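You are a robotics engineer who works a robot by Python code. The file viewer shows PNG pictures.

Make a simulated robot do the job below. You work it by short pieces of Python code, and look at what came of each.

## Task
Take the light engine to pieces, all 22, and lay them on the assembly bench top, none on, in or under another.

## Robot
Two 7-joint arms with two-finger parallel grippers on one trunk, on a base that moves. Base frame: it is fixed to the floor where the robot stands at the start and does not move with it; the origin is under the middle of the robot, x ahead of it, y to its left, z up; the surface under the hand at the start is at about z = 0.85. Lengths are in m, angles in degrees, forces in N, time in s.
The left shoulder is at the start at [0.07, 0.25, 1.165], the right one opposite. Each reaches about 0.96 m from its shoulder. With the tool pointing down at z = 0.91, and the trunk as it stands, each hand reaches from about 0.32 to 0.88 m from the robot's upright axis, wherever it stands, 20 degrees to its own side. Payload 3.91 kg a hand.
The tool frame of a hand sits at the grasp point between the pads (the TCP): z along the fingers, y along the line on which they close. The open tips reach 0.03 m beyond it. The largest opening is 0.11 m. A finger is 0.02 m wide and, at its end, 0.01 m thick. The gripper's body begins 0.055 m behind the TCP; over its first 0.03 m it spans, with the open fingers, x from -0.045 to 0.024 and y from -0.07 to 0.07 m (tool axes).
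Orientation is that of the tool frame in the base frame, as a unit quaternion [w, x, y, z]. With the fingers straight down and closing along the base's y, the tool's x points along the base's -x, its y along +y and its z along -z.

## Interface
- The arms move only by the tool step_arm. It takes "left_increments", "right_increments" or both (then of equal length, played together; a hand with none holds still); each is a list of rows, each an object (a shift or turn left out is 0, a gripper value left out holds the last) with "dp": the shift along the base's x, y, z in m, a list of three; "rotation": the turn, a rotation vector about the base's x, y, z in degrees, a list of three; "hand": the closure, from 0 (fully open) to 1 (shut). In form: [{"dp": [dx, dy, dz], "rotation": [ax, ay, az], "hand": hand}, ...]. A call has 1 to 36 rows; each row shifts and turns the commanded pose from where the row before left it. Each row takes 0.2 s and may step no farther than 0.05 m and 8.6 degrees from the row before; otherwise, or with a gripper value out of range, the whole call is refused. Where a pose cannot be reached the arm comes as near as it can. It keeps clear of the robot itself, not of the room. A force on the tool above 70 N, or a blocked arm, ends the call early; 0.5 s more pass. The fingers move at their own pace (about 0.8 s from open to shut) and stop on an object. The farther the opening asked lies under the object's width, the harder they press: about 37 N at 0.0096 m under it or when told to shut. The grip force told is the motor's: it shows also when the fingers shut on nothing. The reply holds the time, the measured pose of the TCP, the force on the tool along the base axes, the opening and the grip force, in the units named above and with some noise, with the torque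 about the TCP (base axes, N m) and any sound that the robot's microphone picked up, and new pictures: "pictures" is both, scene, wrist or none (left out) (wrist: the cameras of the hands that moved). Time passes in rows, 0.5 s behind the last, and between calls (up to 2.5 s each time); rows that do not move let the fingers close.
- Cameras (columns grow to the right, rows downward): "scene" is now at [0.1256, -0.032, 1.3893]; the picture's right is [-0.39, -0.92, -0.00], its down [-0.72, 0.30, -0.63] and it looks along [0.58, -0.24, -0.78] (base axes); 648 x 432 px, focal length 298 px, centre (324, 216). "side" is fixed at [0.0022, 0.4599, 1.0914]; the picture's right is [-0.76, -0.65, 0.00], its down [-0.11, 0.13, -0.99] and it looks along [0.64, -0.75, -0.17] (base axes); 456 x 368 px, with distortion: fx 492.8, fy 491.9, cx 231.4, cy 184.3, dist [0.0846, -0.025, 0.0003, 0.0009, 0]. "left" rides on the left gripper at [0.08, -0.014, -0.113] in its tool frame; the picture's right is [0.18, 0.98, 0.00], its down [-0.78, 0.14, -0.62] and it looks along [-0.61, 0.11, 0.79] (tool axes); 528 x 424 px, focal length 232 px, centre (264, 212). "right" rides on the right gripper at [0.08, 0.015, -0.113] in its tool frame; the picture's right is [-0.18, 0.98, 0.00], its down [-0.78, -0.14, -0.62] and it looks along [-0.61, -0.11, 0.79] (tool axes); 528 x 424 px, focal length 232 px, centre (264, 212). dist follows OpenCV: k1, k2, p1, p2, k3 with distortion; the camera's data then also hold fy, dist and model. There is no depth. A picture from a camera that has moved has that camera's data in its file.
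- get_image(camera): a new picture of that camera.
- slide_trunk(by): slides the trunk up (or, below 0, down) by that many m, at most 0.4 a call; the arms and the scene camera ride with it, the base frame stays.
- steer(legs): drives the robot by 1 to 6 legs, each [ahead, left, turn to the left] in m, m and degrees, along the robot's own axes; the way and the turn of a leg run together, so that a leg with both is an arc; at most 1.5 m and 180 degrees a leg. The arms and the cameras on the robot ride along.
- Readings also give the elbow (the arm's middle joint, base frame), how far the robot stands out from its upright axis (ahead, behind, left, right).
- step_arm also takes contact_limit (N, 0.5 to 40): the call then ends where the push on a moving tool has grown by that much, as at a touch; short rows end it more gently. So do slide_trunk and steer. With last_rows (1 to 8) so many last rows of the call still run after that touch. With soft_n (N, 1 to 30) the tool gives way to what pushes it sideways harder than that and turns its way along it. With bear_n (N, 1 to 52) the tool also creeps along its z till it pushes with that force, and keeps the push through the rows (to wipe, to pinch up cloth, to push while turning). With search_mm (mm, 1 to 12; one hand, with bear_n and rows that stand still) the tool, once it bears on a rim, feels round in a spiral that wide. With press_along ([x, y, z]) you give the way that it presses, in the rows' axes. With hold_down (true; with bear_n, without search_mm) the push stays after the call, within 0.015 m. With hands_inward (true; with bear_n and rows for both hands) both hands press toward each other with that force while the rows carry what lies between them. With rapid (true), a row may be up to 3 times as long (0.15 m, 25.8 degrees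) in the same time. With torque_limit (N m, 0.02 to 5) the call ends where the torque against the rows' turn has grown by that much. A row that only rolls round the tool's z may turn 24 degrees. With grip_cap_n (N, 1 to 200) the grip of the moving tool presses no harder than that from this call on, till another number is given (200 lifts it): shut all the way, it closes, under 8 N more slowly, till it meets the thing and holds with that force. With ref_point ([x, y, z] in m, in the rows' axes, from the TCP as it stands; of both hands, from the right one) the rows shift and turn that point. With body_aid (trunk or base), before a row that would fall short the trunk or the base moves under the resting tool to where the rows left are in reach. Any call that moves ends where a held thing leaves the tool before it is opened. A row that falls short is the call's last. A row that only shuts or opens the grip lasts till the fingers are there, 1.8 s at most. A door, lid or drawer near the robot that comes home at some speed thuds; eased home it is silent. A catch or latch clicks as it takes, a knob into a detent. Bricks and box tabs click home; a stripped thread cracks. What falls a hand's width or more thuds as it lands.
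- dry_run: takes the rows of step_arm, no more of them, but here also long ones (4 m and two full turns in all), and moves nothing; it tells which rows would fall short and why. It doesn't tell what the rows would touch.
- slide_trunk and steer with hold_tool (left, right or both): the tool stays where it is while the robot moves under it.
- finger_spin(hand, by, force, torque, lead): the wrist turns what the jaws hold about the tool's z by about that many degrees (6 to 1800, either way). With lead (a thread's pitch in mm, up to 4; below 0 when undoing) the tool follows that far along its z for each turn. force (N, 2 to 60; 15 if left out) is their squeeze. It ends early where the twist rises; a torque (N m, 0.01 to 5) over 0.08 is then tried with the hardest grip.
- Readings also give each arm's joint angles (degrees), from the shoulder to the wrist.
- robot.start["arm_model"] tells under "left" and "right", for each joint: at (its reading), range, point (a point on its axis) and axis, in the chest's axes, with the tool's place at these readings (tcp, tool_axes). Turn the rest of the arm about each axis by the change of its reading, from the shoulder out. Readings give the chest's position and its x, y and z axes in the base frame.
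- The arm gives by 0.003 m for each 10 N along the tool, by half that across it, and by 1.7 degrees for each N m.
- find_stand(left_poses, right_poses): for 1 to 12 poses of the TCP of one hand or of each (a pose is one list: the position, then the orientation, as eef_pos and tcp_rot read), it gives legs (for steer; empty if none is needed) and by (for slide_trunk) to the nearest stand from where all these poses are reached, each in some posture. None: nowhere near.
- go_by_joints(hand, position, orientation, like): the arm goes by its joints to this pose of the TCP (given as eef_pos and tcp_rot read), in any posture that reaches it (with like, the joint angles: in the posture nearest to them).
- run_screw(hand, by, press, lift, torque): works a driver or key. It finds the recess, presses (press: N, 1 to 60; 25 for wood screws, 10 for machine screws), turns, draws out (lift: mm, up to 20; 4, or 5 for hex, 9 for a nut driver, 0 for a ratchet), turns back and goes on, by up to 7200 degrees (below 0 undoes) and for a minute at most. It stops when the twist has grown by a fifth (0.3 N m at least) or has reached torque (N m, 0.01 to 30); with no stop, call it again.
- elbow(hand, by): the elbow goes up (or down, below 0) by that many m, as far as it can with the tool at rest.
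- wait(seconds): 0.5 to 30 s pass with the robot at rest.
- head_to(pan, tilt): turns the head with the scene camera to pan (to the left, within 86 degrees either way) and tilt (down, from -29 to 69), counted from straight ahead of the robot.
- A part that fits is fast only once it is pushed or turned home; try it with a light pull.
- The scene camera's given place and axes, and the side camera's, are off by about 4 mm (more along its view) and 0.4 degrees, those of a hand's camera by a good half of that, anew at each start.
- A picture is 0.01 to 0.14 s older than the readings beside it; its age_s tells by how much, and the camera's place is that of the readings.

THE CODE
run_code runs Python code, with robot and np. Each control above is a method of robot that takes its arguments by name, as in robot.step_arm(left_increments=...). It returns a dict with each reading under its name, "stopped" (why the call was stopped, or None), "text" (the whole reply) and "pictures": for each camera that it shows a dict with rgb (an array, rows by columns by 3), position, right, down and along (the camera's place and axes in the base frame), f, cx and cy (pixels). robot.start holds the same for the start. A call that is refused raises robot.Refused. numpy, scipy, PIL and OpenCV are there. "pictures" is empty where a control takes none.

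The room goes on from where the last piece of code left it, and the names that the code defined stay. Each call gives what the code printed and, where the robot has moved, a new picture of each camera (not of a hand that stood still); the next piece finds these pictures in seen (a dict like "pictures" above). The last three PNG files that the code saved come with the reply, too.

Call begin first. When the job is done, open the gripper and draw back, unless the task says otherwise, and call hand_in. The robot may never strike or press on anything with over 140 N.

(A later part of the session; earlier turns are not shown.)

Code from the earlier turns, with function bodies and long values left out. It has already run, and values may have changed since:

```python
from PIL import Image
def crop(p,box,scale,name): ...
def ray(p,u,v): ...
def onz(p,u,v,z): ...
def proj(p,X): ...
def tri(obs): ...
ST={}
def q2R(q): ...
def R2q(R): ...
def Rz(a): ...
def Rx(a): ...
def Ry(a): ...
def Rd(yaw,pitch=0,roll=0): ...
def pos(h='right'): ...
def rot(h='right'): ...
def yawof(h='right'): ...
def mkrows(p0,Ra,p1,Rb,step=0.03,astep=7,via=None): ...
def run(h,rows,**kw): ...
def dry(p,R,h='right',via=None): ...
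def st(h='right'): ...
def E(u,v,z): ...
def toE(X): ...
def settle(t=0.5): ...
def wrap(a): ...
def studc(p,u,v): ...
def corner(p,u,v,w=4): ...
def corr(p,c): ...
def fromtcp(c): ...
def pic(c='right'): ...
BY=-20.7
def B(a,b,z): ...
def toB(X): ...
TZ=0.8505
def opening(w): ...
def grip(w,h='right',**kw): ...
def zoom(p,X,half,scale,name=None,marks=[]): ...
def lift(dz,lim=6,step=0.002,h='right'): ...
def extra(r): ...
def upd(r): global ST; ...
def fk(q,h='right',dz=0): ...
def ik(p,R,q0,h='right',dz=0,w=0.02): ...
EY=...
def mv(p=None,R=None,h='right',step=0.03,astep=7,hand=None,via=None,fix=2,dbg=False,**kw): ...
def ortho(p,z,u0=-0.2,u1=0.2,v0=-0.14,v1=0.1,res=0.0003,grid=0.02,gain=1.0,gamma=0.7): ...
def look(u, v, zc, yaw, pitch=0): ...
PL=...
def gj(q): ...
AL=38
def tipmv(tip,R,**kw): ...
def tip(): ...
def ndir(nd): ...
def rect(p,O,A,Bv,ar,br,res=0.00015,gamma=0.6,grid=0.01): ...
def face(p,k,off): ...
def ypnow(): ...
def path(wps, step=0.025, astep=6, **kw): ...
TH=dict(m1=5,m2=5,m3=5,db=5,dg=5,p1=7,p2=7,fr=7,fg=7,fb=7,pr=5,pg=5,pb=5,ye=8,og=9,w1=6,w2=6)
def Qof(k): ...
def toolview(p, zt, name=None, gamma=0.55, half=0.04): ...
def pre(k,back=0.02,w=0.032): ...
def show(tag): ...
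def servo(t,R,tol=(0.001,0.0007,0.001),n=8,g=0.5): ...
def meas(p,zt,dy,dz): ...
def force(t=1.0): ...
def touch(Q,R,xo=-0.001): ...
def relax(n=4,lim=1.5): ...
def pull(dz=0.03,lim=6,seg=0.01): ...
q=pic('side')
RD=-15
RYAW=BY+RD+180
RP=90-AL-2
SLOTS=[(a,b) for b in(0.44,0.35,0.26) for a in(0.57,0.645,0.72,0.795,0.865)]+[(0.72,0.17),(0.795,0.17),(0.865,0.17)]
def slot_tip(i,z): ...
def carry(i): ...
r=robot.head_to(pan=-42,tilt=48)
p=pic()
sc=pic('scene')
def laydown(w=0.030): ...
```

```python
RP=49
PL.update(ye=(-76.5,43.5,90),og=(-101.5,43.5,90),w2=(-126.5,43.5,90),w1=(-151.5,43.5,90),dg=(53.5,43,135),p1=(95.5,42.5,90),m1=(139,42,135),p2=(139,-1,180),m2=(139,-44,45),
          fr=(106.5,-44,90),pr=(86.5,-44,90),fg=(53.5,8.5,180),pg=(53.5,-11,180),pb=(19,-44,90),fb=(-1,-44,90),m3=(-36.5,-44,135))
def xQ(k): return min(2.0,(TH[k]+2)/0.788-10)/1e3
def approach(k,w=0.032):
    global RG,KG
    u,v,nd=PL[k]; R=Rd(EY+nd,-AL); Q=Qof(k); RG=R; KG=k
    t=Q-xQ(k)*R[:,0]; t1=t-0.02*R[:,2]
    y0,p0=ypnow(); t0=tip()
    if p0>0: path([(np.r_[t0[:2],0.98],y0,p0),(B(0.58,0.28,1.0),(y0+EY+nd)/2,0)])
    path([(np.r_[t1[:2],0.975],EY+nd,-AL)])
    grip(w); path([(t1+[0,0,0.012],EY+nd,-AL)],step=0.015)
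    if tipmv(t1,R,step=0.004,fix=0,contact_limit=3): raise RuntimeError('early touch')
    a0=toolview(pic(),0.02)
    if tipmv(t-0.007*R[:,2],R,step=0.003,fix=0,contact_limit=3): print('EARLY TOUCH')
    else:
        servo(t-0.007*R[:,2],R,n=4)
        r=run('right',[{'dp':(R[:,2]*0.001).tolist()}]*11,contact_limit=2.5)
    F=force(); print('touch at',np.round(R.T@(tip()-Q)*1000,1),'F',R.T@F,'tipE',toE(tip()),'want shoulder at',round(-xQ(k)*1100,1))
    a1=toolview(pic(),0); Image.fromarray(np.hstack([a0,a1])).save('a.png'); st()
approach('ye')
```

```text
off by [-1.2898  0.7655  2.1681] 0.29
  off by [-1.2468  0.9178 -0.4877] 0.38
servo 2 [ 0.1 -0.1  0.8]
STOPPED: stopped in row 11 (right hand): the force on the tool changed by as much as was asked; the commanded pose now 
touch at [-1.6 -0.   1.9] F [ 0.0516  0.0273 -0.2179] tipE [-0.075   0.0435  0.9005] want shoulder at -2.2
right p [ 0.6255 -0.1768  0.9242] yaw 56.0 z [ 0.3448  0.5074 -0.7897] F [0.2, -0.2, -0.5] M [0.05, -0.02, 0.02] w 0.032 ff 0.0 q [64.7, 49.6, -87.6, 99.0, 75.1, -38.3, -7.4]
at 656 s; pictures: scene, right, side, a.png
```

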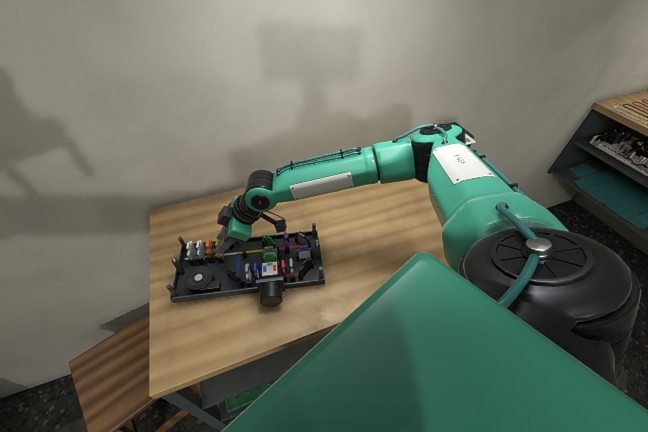

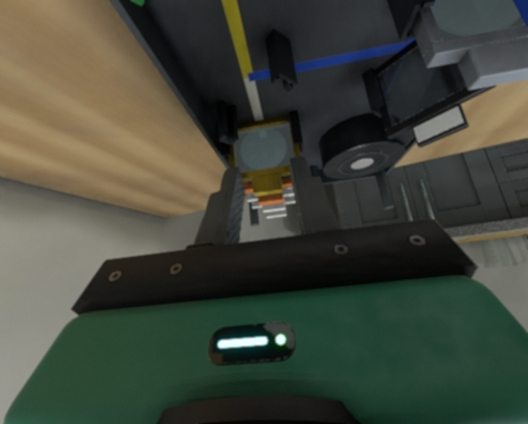

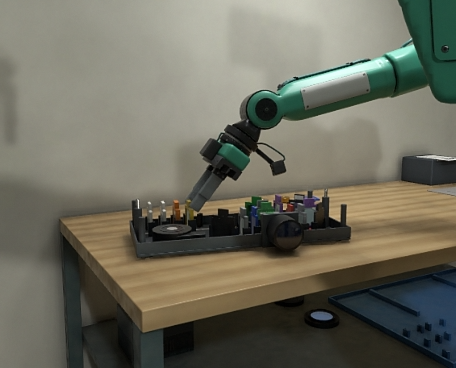

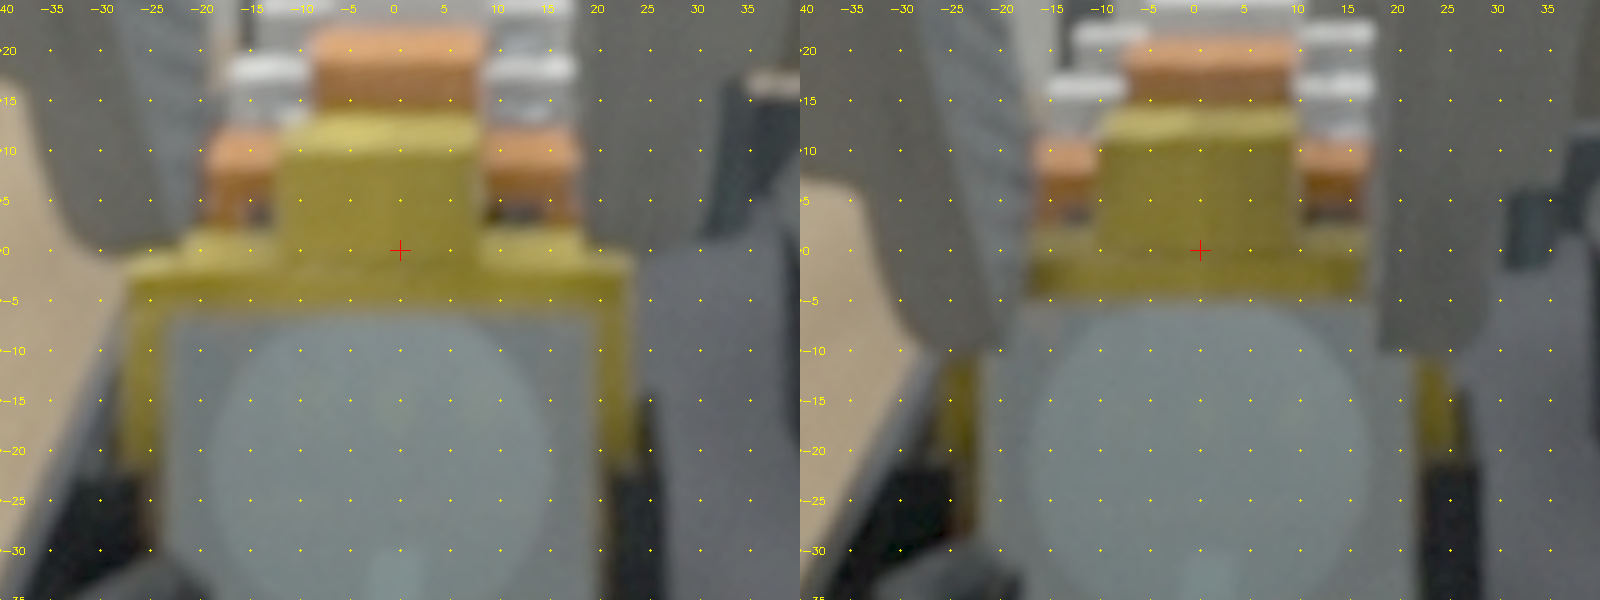

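```python
NS=1; DONE={'db':0}
def upd(r):
    global ST
    ST=r
    if r.get('stopped') and 'as much as was asked' not in r['stopped']: print('STOPPED:',r['stopped'][:200])
    return r
def take(dy,ztop,tabw=0.02):
    # dy: tab centre, ztop: front top edge of the tab, both as read in the view at the touch (mm)
    R=RG; xq=-(ztop-12)/1100; dx=xq-xQ(KG)
    if abs(dx)<0.0013: dx=0
    if dx or abs(dy)>0.6: servo(tip()+R@[dx,dy/1e3,-0.0004],R,tol=(0.0012,0.0006,0.001))
    w=grip(0,grip_cap_n=15); print('grip',w,ST['right_finger_force'],'F',R.T@np.array(ST['right_mean force']))
    if abs(w-tabw+0.001)>0.003: toolview(pic(),0,'b.png'); raise RuntimeError('odd width')
    a0=toolview(pic(),0)
    relax(3); sp=pull(0.03)
    a1=toolview(pic(),0); Image.fromarray(np.hstack([a0,a1])[::2,::2]).save('b.png')
    if sp or abs(ST['right_grip_width']-w)>0.0015: raise RuntimeError('pull stopped')
    return w
def laydown(w=0.030):
    mv(pos()+[0,0,TZ+0.015-tip()[2]],Rd(RYAW,RP),step=0.004,fix=0,contact_limit=3)
    for it in range(3):
        sp=lift(-0.012,lim=2.5,step=0.001); h=(tip()[2]-TZ)*1000; print('  tip height',round(h,1),ST['right_mean force'])
        if sp and h<11: break
    else: raise RuntimeError('no touch at the expected height')
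    a1=zoom(pic(),(264,150),70,2)
    grip(w); a2=zoom(pic(),(264,150),70,2)
    R=rot(); mv(pos()-0.03*R[:,2]+[0,0,0.004],R,step=0.006,fix=0)
    mv(pos()+[0,0,0.05],R,step=0.02,fix=0)
    p=pic(); a3=zoom(p,(264,140),140,1)
    Image.fromarray(np.hstack([a1,a2,a3])).save('c.png')
def put(w):
    global NS
    carry(NS)
    if abs(ST['right_grip_width']-w)>0.0015: raise RuntimeError('grip changed')
    laydown(w+0.011); DONE[KG]=NS; NS+=1; print(DONE)
put(take(0,11.2)); approach('og')
```

```text
grip 0.0194 13.4 F [-0.1795 -0.7513 -0.0374]
relax 0 [ 0.68 -0.53  0.2 ]
  pull 9.6 [0.85, -0.21, -0.49] [-0.02, -0.07, 0.0] 0.0194
  pull 22.1 [0.49, -0.64, 0.05] [0.0, -0.04, 0.0] 0.0194
  pull 30.3 [0.0, -0.28, -0.51] [0.0, 0.01, 0.0] 0.0194
right p [ 0.587  -0.6256  0.9014] yaw 144.7 z [ 0.6183 -0.4375 -0.6529] F [-0.4, 0.6, -0.3] M [0.0, -0.01, 0.01] w 0.0194 ff 14.0 q [61.4, 75.8, -95.8, 93.3, 16.6, -45.0, -81.1]
  off by [ 0.3     2.     -0.0869] 0.59
  tip height 7.9 [-0.55, 0.47, -0.13]
  off by [ 1.7577  1.5841 -0.764 ] 0.0
  off by [-0.7 -1.  -0.3] 0.0
{'db': 0, 'ye': 1}
  off by [-1.2334 -1.084  -0.4319] 0.09
  off by [ 1.5096 -0.1317  0.1123] 0.09
servo 3 [ 0.4  0.5 -0.4]
touch at [-3.2  0.1  0.4] F [-0.1477  0.1277 -0.113 ] tipE [-0.0997  0.0434  0.9027] want shoulder at -2.2
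right p [ 0.6393 -0.1563  0.9263] yaw 56.2 z [ 0.3418  0.5125 -0.7878] F [0.3, -0.5, 0.2] M [0.0, 0.02, 0.02] w 0.0318 ff 0.1 q [64.6, 46.3, -86.5, 96.6, 74.7, -39.4, -6.5]
at 714 s; pictures: scene, right, side, b.png, c.png, a.png
```

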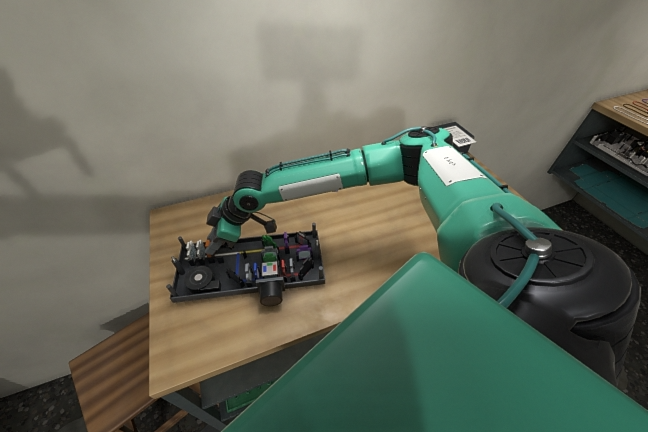

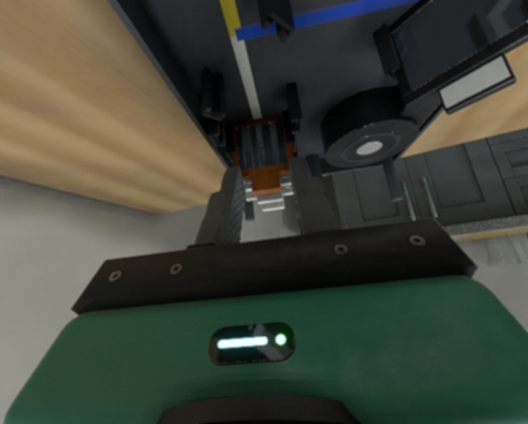

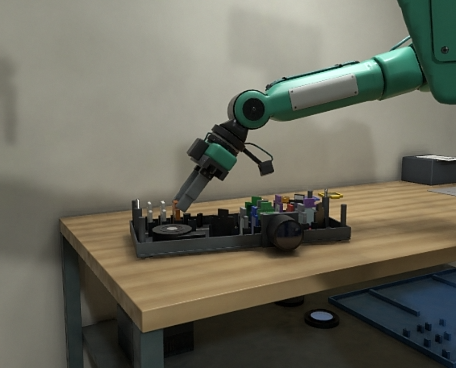

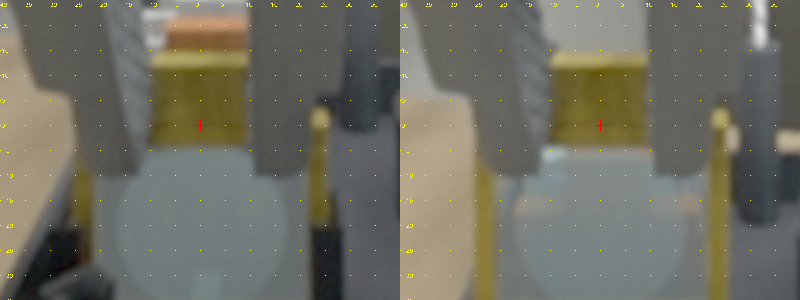

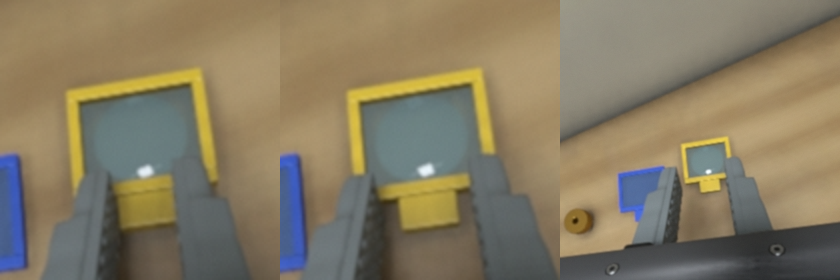

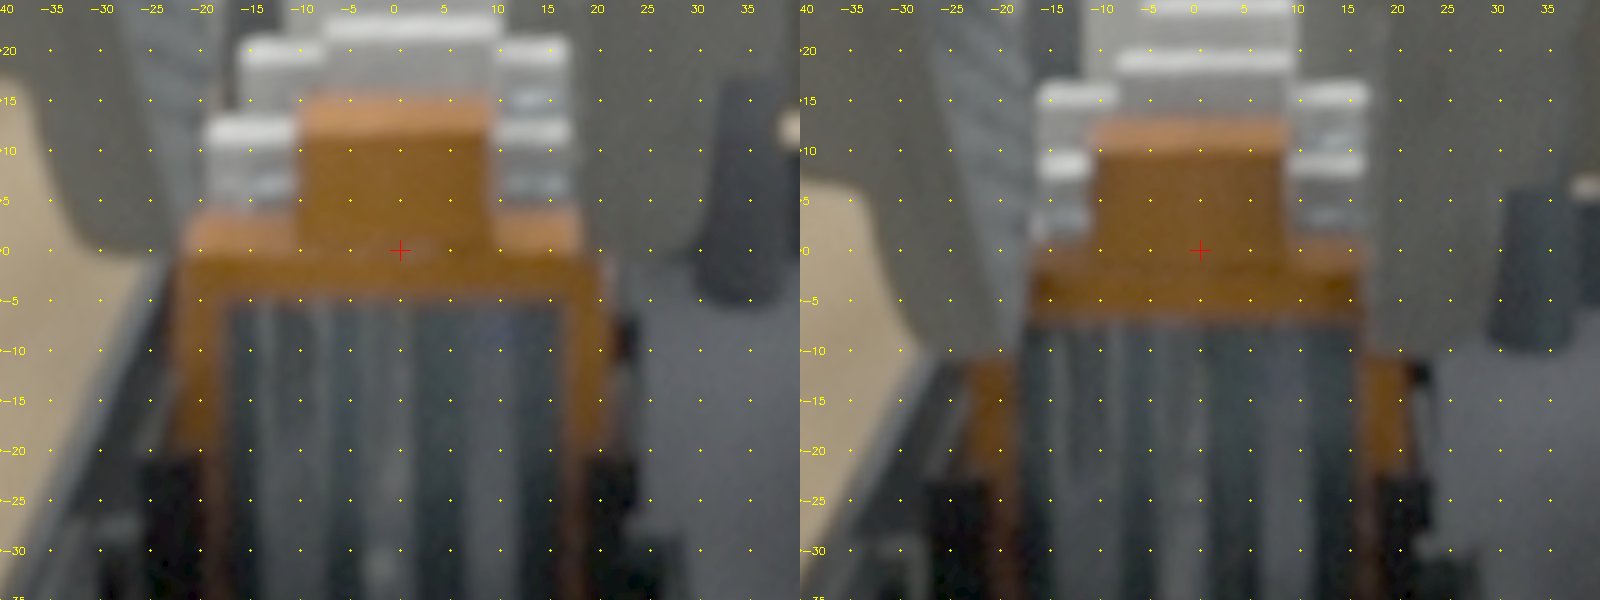

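```python
put(take(-0.9,9.8)); approach('w2')
```

```text
servo 6 [-0.6  0.1  0.4]
grip 0.0191 12.5 F [-0.379   0.0539  0.258 ]
relax 0 [-0.36 -0.01  0.14]
  pull 10.0 [-0.38, 0.87, -0.35] [0.06, 0.01, 0.01] 0.0191
  pull 19.9 [-0.28, 0.69, 0.2] [0.05, 0.05, -0.01] 0.0191
  pull 31.5 [-0.41, 0.31, -0.16] [-0.03, -0.01, -0.03] 0.0191
right p [ 0.5597 -0.694   0.8995] yaw 144.4 z [ 0.6147 -0.4372 -0.6565] F [0.5, -0.2, -0.5] M [0.0, 0.01, -0.01] w 0.0191 ff 13.0 q [56.9, 80.2, -93.4, 88.0, 16.7, -35.2, -82.5]
  tip height 8.4 [-0.74, 0.09, 1.46]
  off by [-0.8876 -0.4164 -1.348 ] 0.0
{'db': 0, 'ye': 1, 'og': 2}
  off by [ 0.8631  0.267  -1.1502] 0.34
servo 1 [0.4 0.1 0.8]
touch at [-0.6  0.3 -1.7] F [-1.0021 -0.3744 -1.2856] tipE [-0.1229  0.0432  0.9027] want shoulder at -0.2
right p [ 0.6521 -0.1369  0.9264] yaw 56.2 z [ 0.3403  0.5119 -0.7888] F [0.4, -0.5, 2.3] M [-0.01, -0.07, -0.03] w 0.0325 ff 0.3 q [59.5, 42.5, -78.2, 94.0, 72.0, -44.4, -7.8]
at 777 s; pictures: scene, right, side, b.png, c.png, a.png
```

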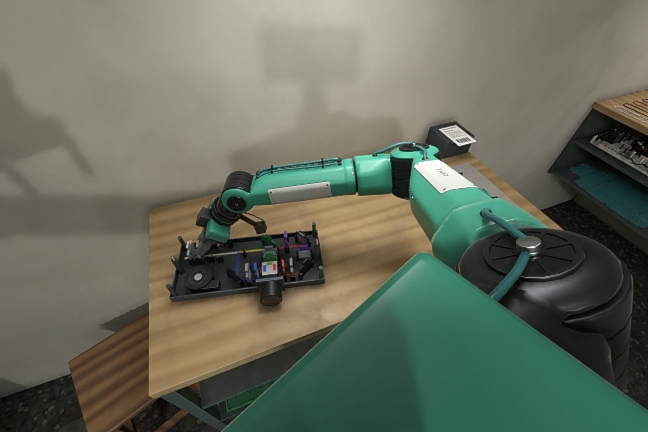

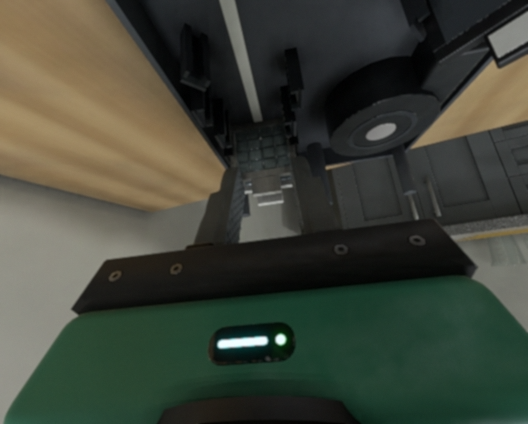

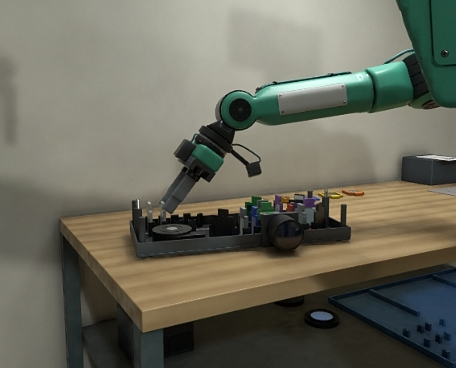

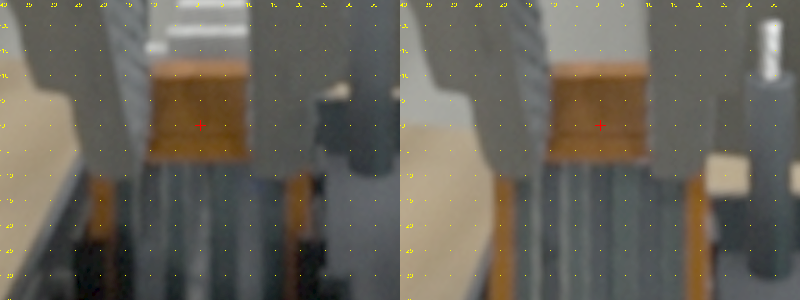

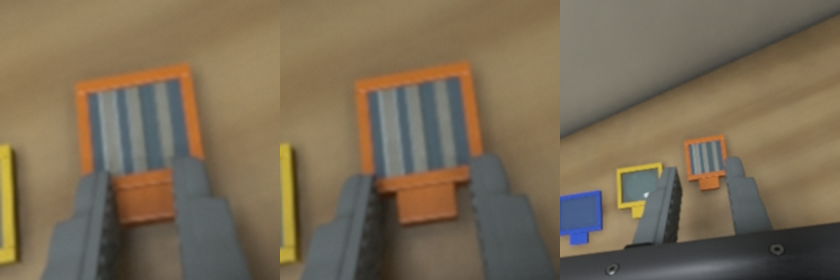

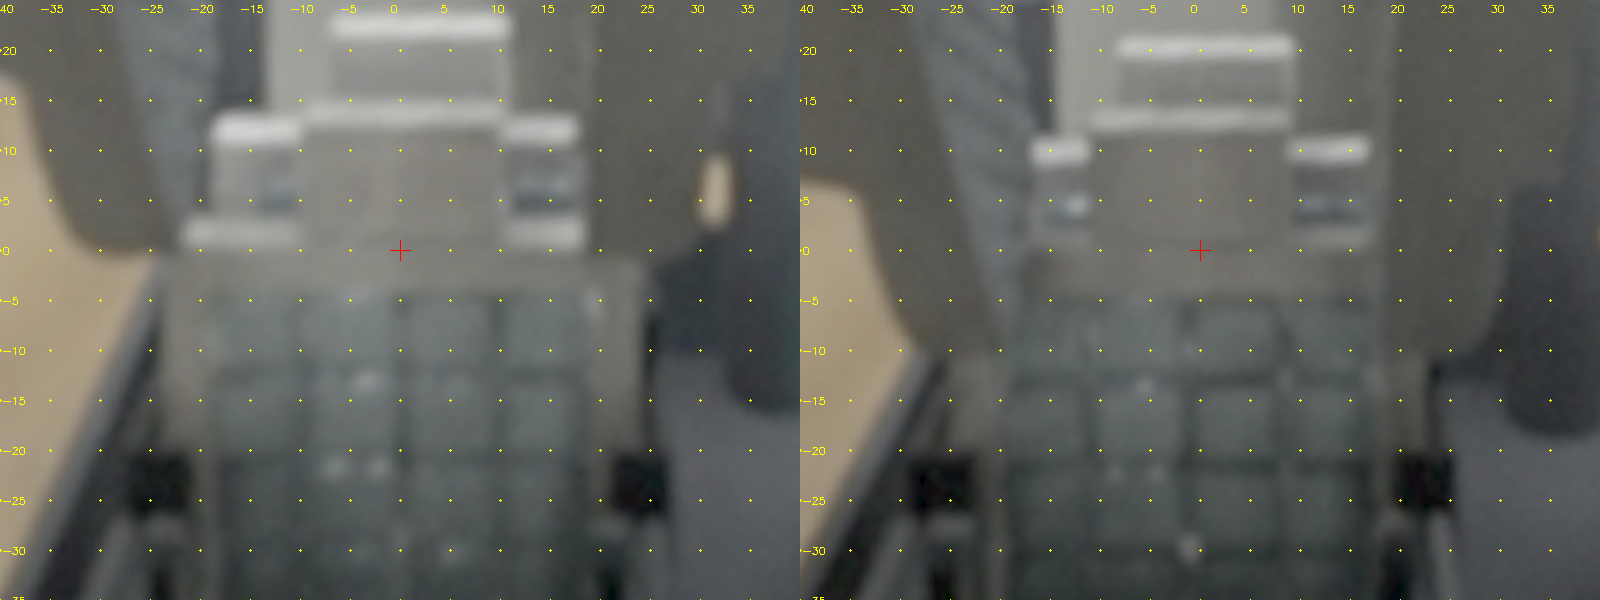

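```python
put(take(-1.0,12.0)); approach('w1')
```

```text
servo 3 [ 0.6 -0.3 -0.4]
grip 0.0192 14.2 F [-0.0782 -0.349   0.1626]
relax 0 [ 0.14 -0.02  0.  ]
  pull 8.8 [0.05, -0.07, 0.01] [-0.03, 0.0, -0.01] 0.0192
  pull 19.0 [-0.16, 0.03, -0.23] [0.0, 0.01, -0.03] 0.0192
  pull 28.6 [-0.44, 0.13, 0.16] [0.0, 0.0, 0.02] 0.0192
right p [ 0.5365 -0.7641  0.8993] yaw 144.1 z [ 0.6123 -0.4431 -0.6548] F [0.2, -0.4, 0.3] M [0.02, -0.01, 0.0] w 0.0192 ff 14.4 q [55.7, 83.6, -92.7, 81.4, 20.8, -25.9, -87.6]
  off by [ 0.4    -1.4     2.7545] 0.29
  tip height 6.6 [-0.04, 0.42, 1.75]
  off by [ 1.0598  0.0233 -1.2634] 0.15
  off by [-1.3  0.2 -1. ] 0.11
{'db': 0, 'ye': 1, 'og': 2, 'w2': 3}
  off by [0.4981 1.4499 1.5057] 0.2
servo 0 [-0.7 -0.3 -0.6]
touch at [-0.7 -0.3 -1.2] F [0.0654 0.0334 0.1646] tipE [-0.1483  0.0438  0.9024] want shoulder at -0.2
right p [ 0.6667 -0.116   0.9262] yaw 56.1 z [ 0.3393  0.5066 -0.7926] F [-0.1, 0.4, 0.8] M [-0.02, -0.01, -0.03] w 0.0325 ff 0.0 q [59.1, 38.8, -76.2, 91.2, 70.7, -46.7, -7.6]
at 838 s; pictures: scene, right, side, b.png, c.png, a.png
```

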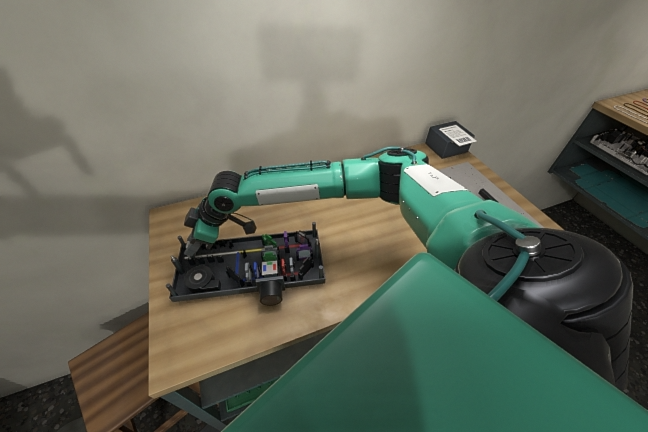

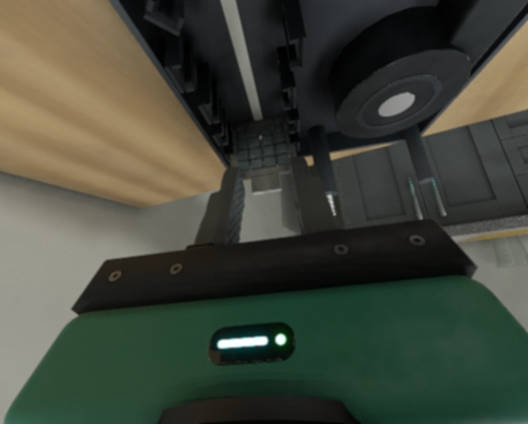

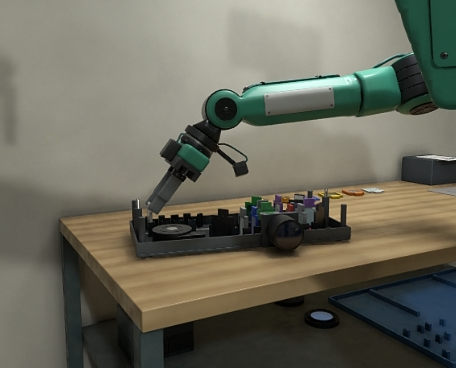

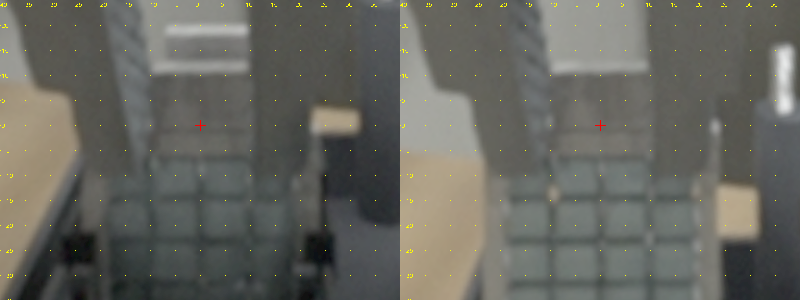

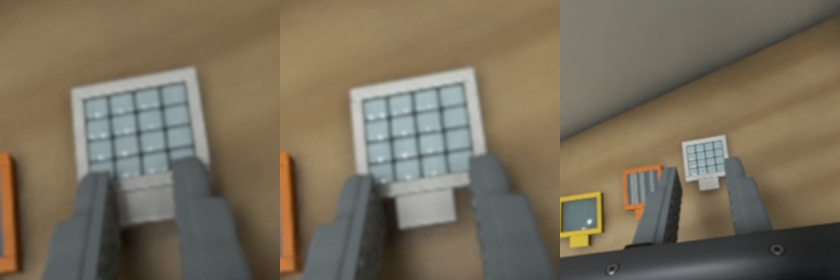

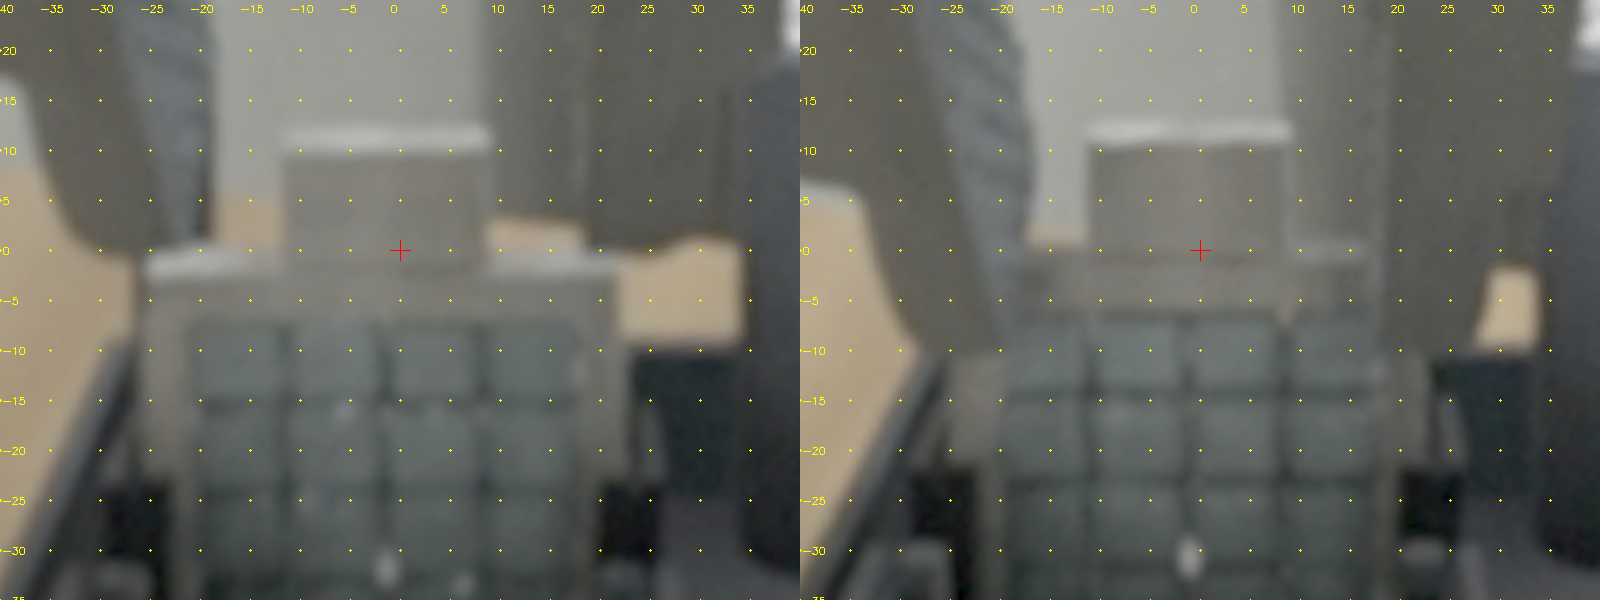

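```python
put(take(-1.0,10.7)); approach('m1')
```

```text
servo 2 [-0.3  0.3  0.6]
grip 0.0192 14.7 F [0.2567 0.0329 0.1167]
relax 0 [-0.04 -0.04  0.09]
  pull 8.6 [0.73, -0.52, -0.17] [-0.03, 0.0, -0.04] 0.0192
  pull 19.5 [-0.34, -0.14, -0.45] [-0.02, 0.01, 0.01] 0.0192
  pull 30.0 [-0.08, -0.36, 0.03] [0.03, 0.03, -0.03] 0.0192
right p [ 0.5094 -0.831   0.8988] yaw 144.3 z [ 0.6141 -0.4377 -0.6567] F [1.0, -0.2, -0.4] M [0.02, -0.02, 0.0] w 0.0192 ff 14.2 q [43.3, 84.5, -81.6, 71.9, 27.7, -15.5, -95.9]
  off by [ 1.6    -0.7    -0.0011] 0.4
  tip height 7.6 [-0.73, 0.96, 1.55]
{'db': 0, 'ye': 1, 'og': 2, 'w2': 3, 'w1': 4}
  off by [ 1.0595 -0.3415  0.587 ] 0.16
  off by [-0.1914 -0.8938 -1.2689] 0.16
servo 3 [ 0.3  1.4 -0.3]
touch at [ 0.2  0.3 -2. ] F [-0.3762 -0.0977 -0.2645] tipE [0.142  0.0445 0.9024] want shoulder at 1.2
right p [ 0.5194 -0.3605  0.926 ] yaw 101.2 z [-0.1187  0.6058 -0.7867] F [0.5, 1.1, -0.6] M [0.02, 0.0, 0.05] w 0.032 ff 0.0 q [42.1, 65.0, -57.9, 92.7, 109.6, -72.9, -87.2]
at 899 s; pictures: scene, right, side, b.png, c.png, a.png
```

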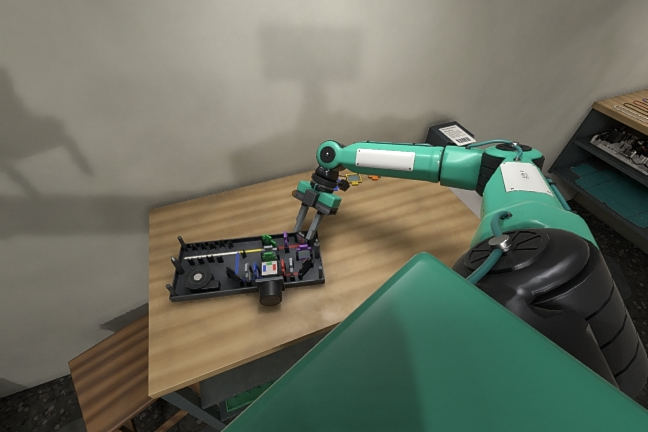

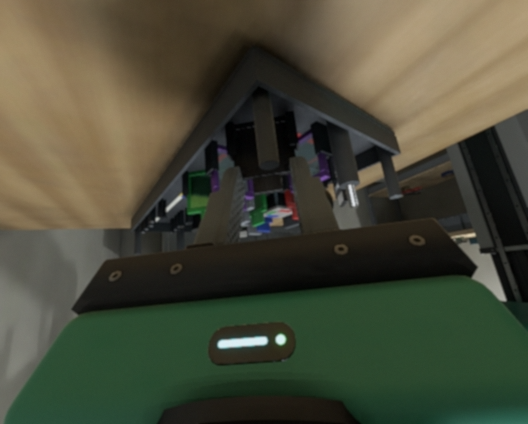

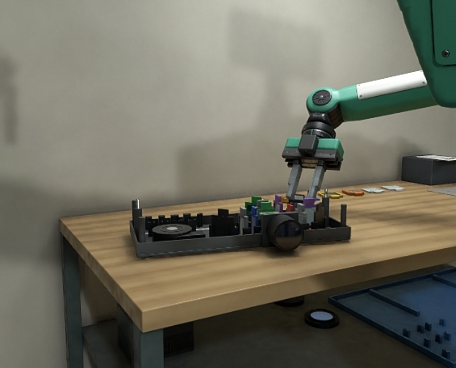

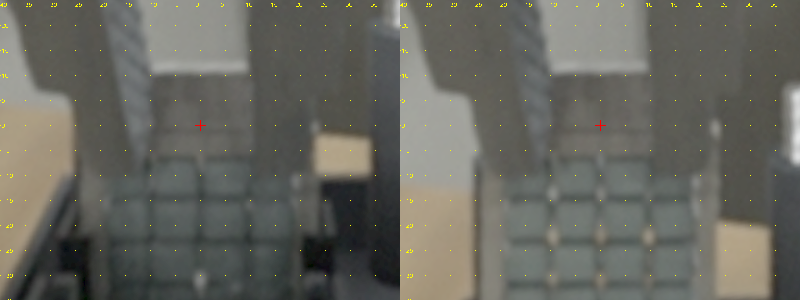

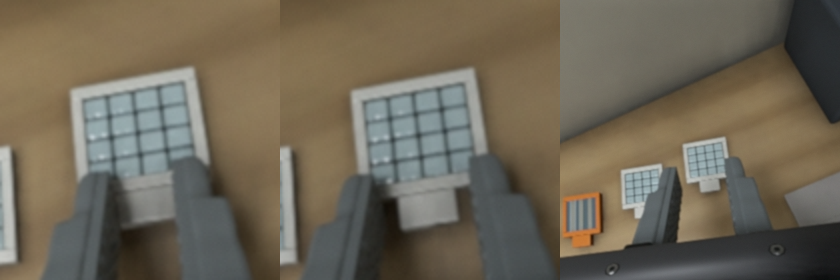

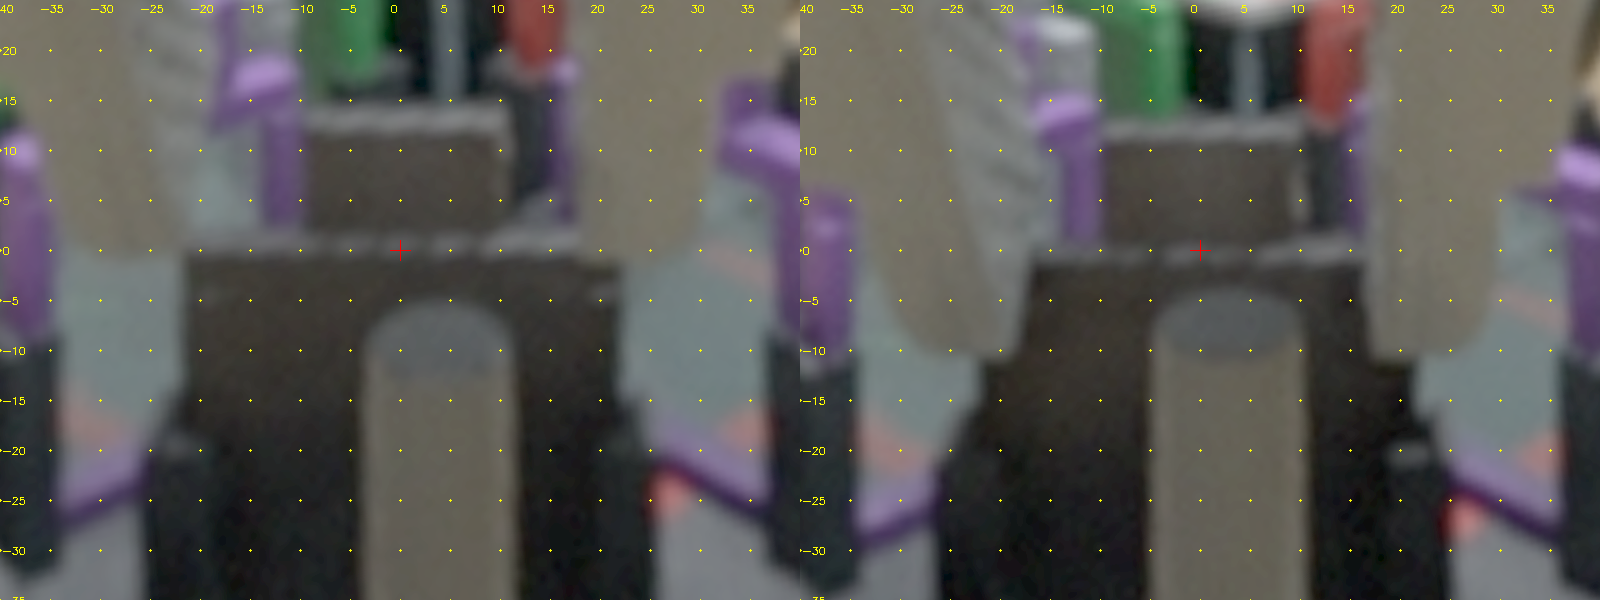

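```python
put(take(0.3,11.3)); approach('p1',w=0.030)
```

```text
servo 7 [ 0.2 -0.5 -0.1]
grip 0.0193 13.6 F [ 0.4714 -2.8981 -0.2922]
relax 2 [0.42 0.1  0.37]
  pull 8.8 [-0.16, 0.0, -0.07] [0.01, 0.02, 0.0] 0.0193
  pull 20.2 [1.32, -0.19, -0.29] [-0.04, -0.07, -0.02] 0.0193
  pull 28.9 [0.14, 0.08, 0.02] [-0.06, -0.02, -0.01] 0.0193
right p [ 0.5298 -0.5225  0.8999] yaw 144.3 z [ 0.6112 -0.4378 -0.6593] F [-0.4, 0.0, -0.1] M [0.01, 0.0, 0.0] w 0.0193 ff 13.2 q [37.9, 76.0, -72.5, 111.5, 10.0, -62.3, -78.5]
  tip height 6.8 [-0.01, -0.16, 0.53]
  off by [0.8 1.3 1.3] 0.11
{'db': 0, 'ye': 1, 'og': 2, 'w2': 3, 'w1': 4, 'm1': 5}
  off by [-0.6572  2.5863  0.8686] 0.41
servo 2 [ 0.2 -0.1  0.8]
touch at [-1.3 -0.7  1. ] F [-0.0385 -0.1971 -0.1476] tipE [0.0973 0.0432 0.901 ] want shoulder at -1.6
right p [ 0.5295 -0.32    0.9246] yaw 56.5 z [ 0.3375  0.5178 -0.7861] F [0.3, 0.2, -0.3] M [0.01, -0.01, 0.01] w 0.0304 ff 0.0 q [35.8, 70.6, -58.6, 110.1, 85.4, -41.4, -28.8]
at 963 s; pictures: scene, right, side, b.png, c.png, a.png
```

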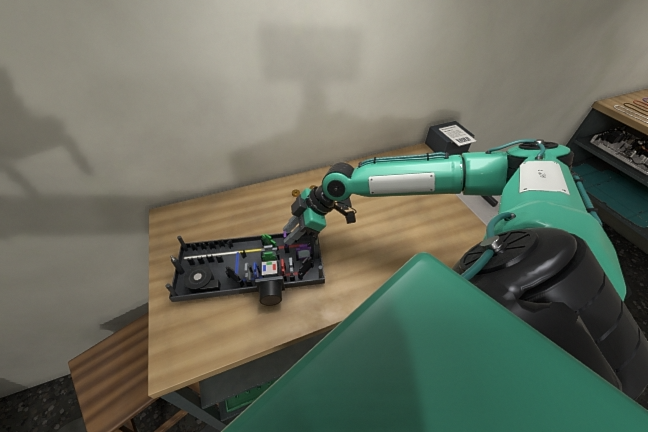

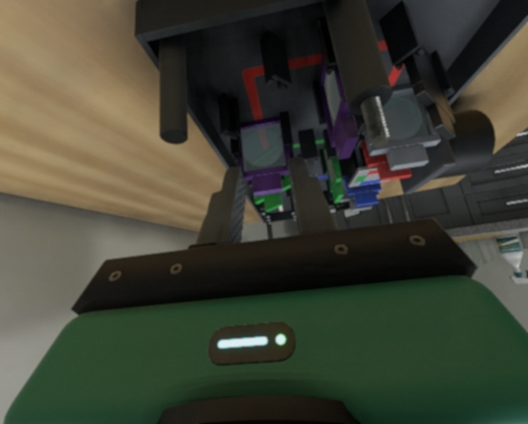

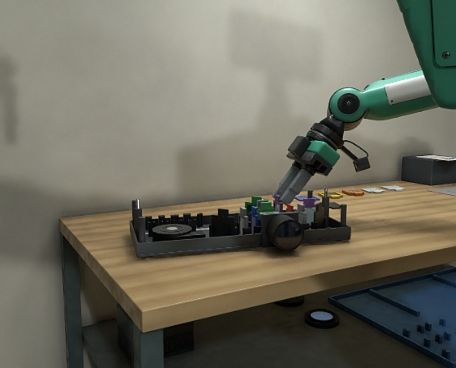

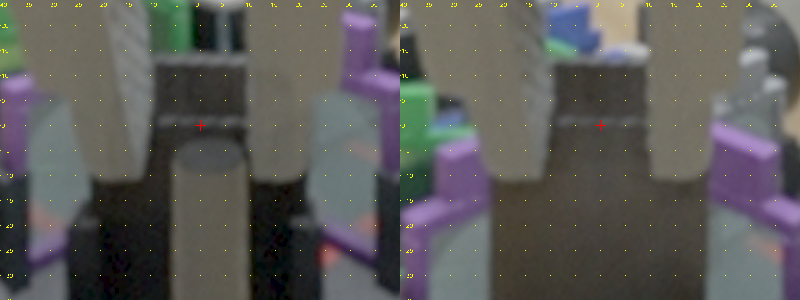

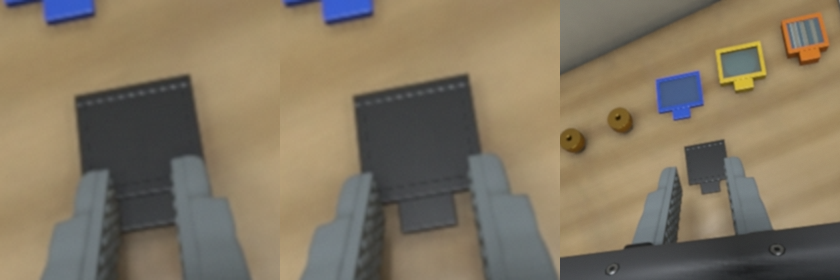

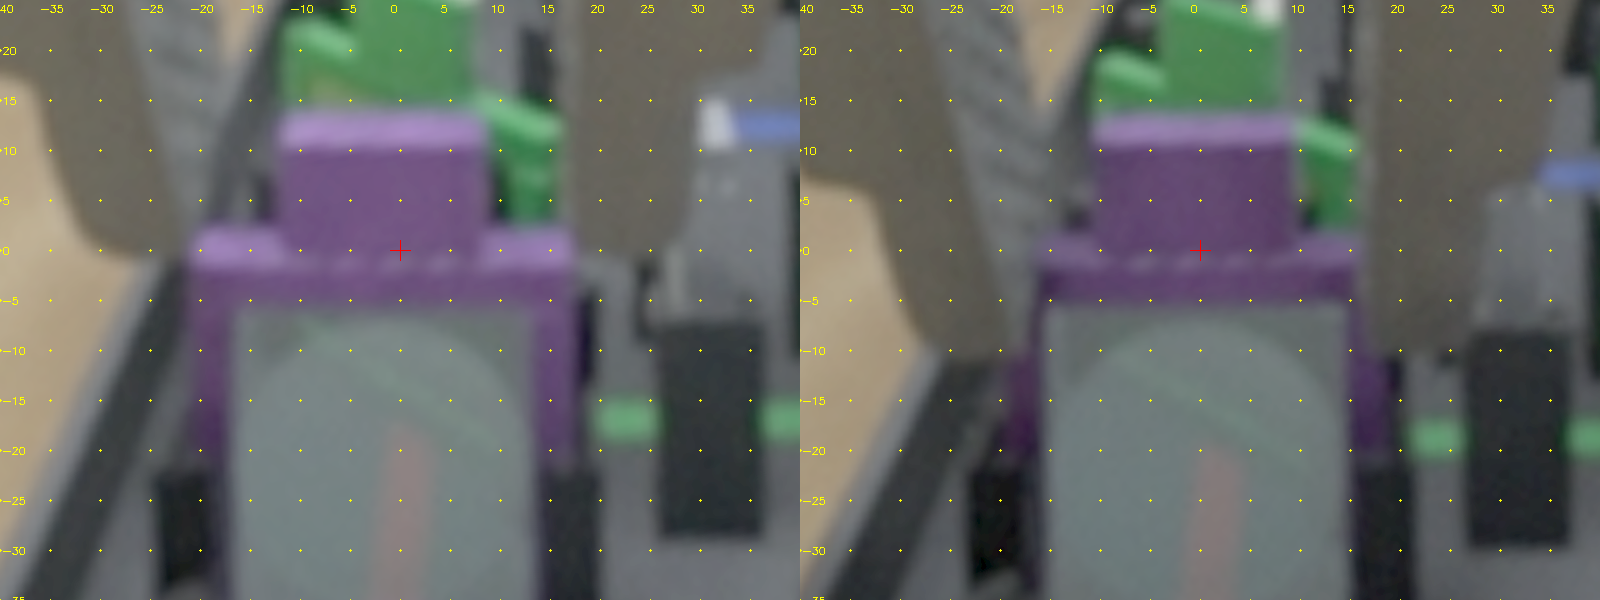

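```python
put(take(-0.5,10.8)); PL['p2']=(138.3,-1,180); approach('p2',w=0.027)
```

```text
grip 0.0189 12.9 F [-1.1286  0.2176 -2.405 ]
relax 0 [-0.37 -0.46  2.86]
  pull 11.0 [2.4, -1.27, -0.92] [-0.08, -0.1, -0.03] 0.0189
  pull 18.8 [0.76, -0.56, -0.06] [-0.01, -0.04, -0.03] 0.0189
  pull 31.5 [-0.26, -0.16, -0.11] [0.02, 0.04, 0.01] 0.0189
right p [ 0.5026 -0.5926  0.9017] yaw 144.4 z [ 0.6124 -0.4391 -0.6574] F [-0.2, -0.6, -0.6] M [-0.04, -0.03, 0.04] w 0.0189 ff 13.5 q [30.3, 83.5, -68.1, 108.9, 8.9, -51.8, -76.6]
  tip height 7.0 [-0.17, -0.19, 0.98]
  off by [-2.3895  1.1483 -1.378 ] 0.0
  off by [ 0.3 -1.3  0.5] 0.0
{'db': 0, 'ye': 1, 'og': 2, 'w2': 3, 'w1': 4, 'm1': 5, 'p1': 6}
  off by [-0.4    -1.8751  0.2686] 0.31
servo 1 [-0.9  0.5  0.6]
touch at [-0.7 -1.1 -0.4] F [-0.4106 -0.0614 -0.7325] tipE [0.1372 0.0022 0.9017] want shoulder at -1.6
right p [ 0.4986 -0.3252  0.9254] yaw 146.1 z [-0.5077  0.346  -0.789 ] F [-0.2, 0.1, 0.9] M [0.01, 0.0, 0.01] w 0.0272 ff 0.0 q [48.2, 53.4, -60.7, 88.6, 100.7, -99.9, -114.8]
at 1017 s; pictures: scene, right, side, b.png, c.png, a.png
```

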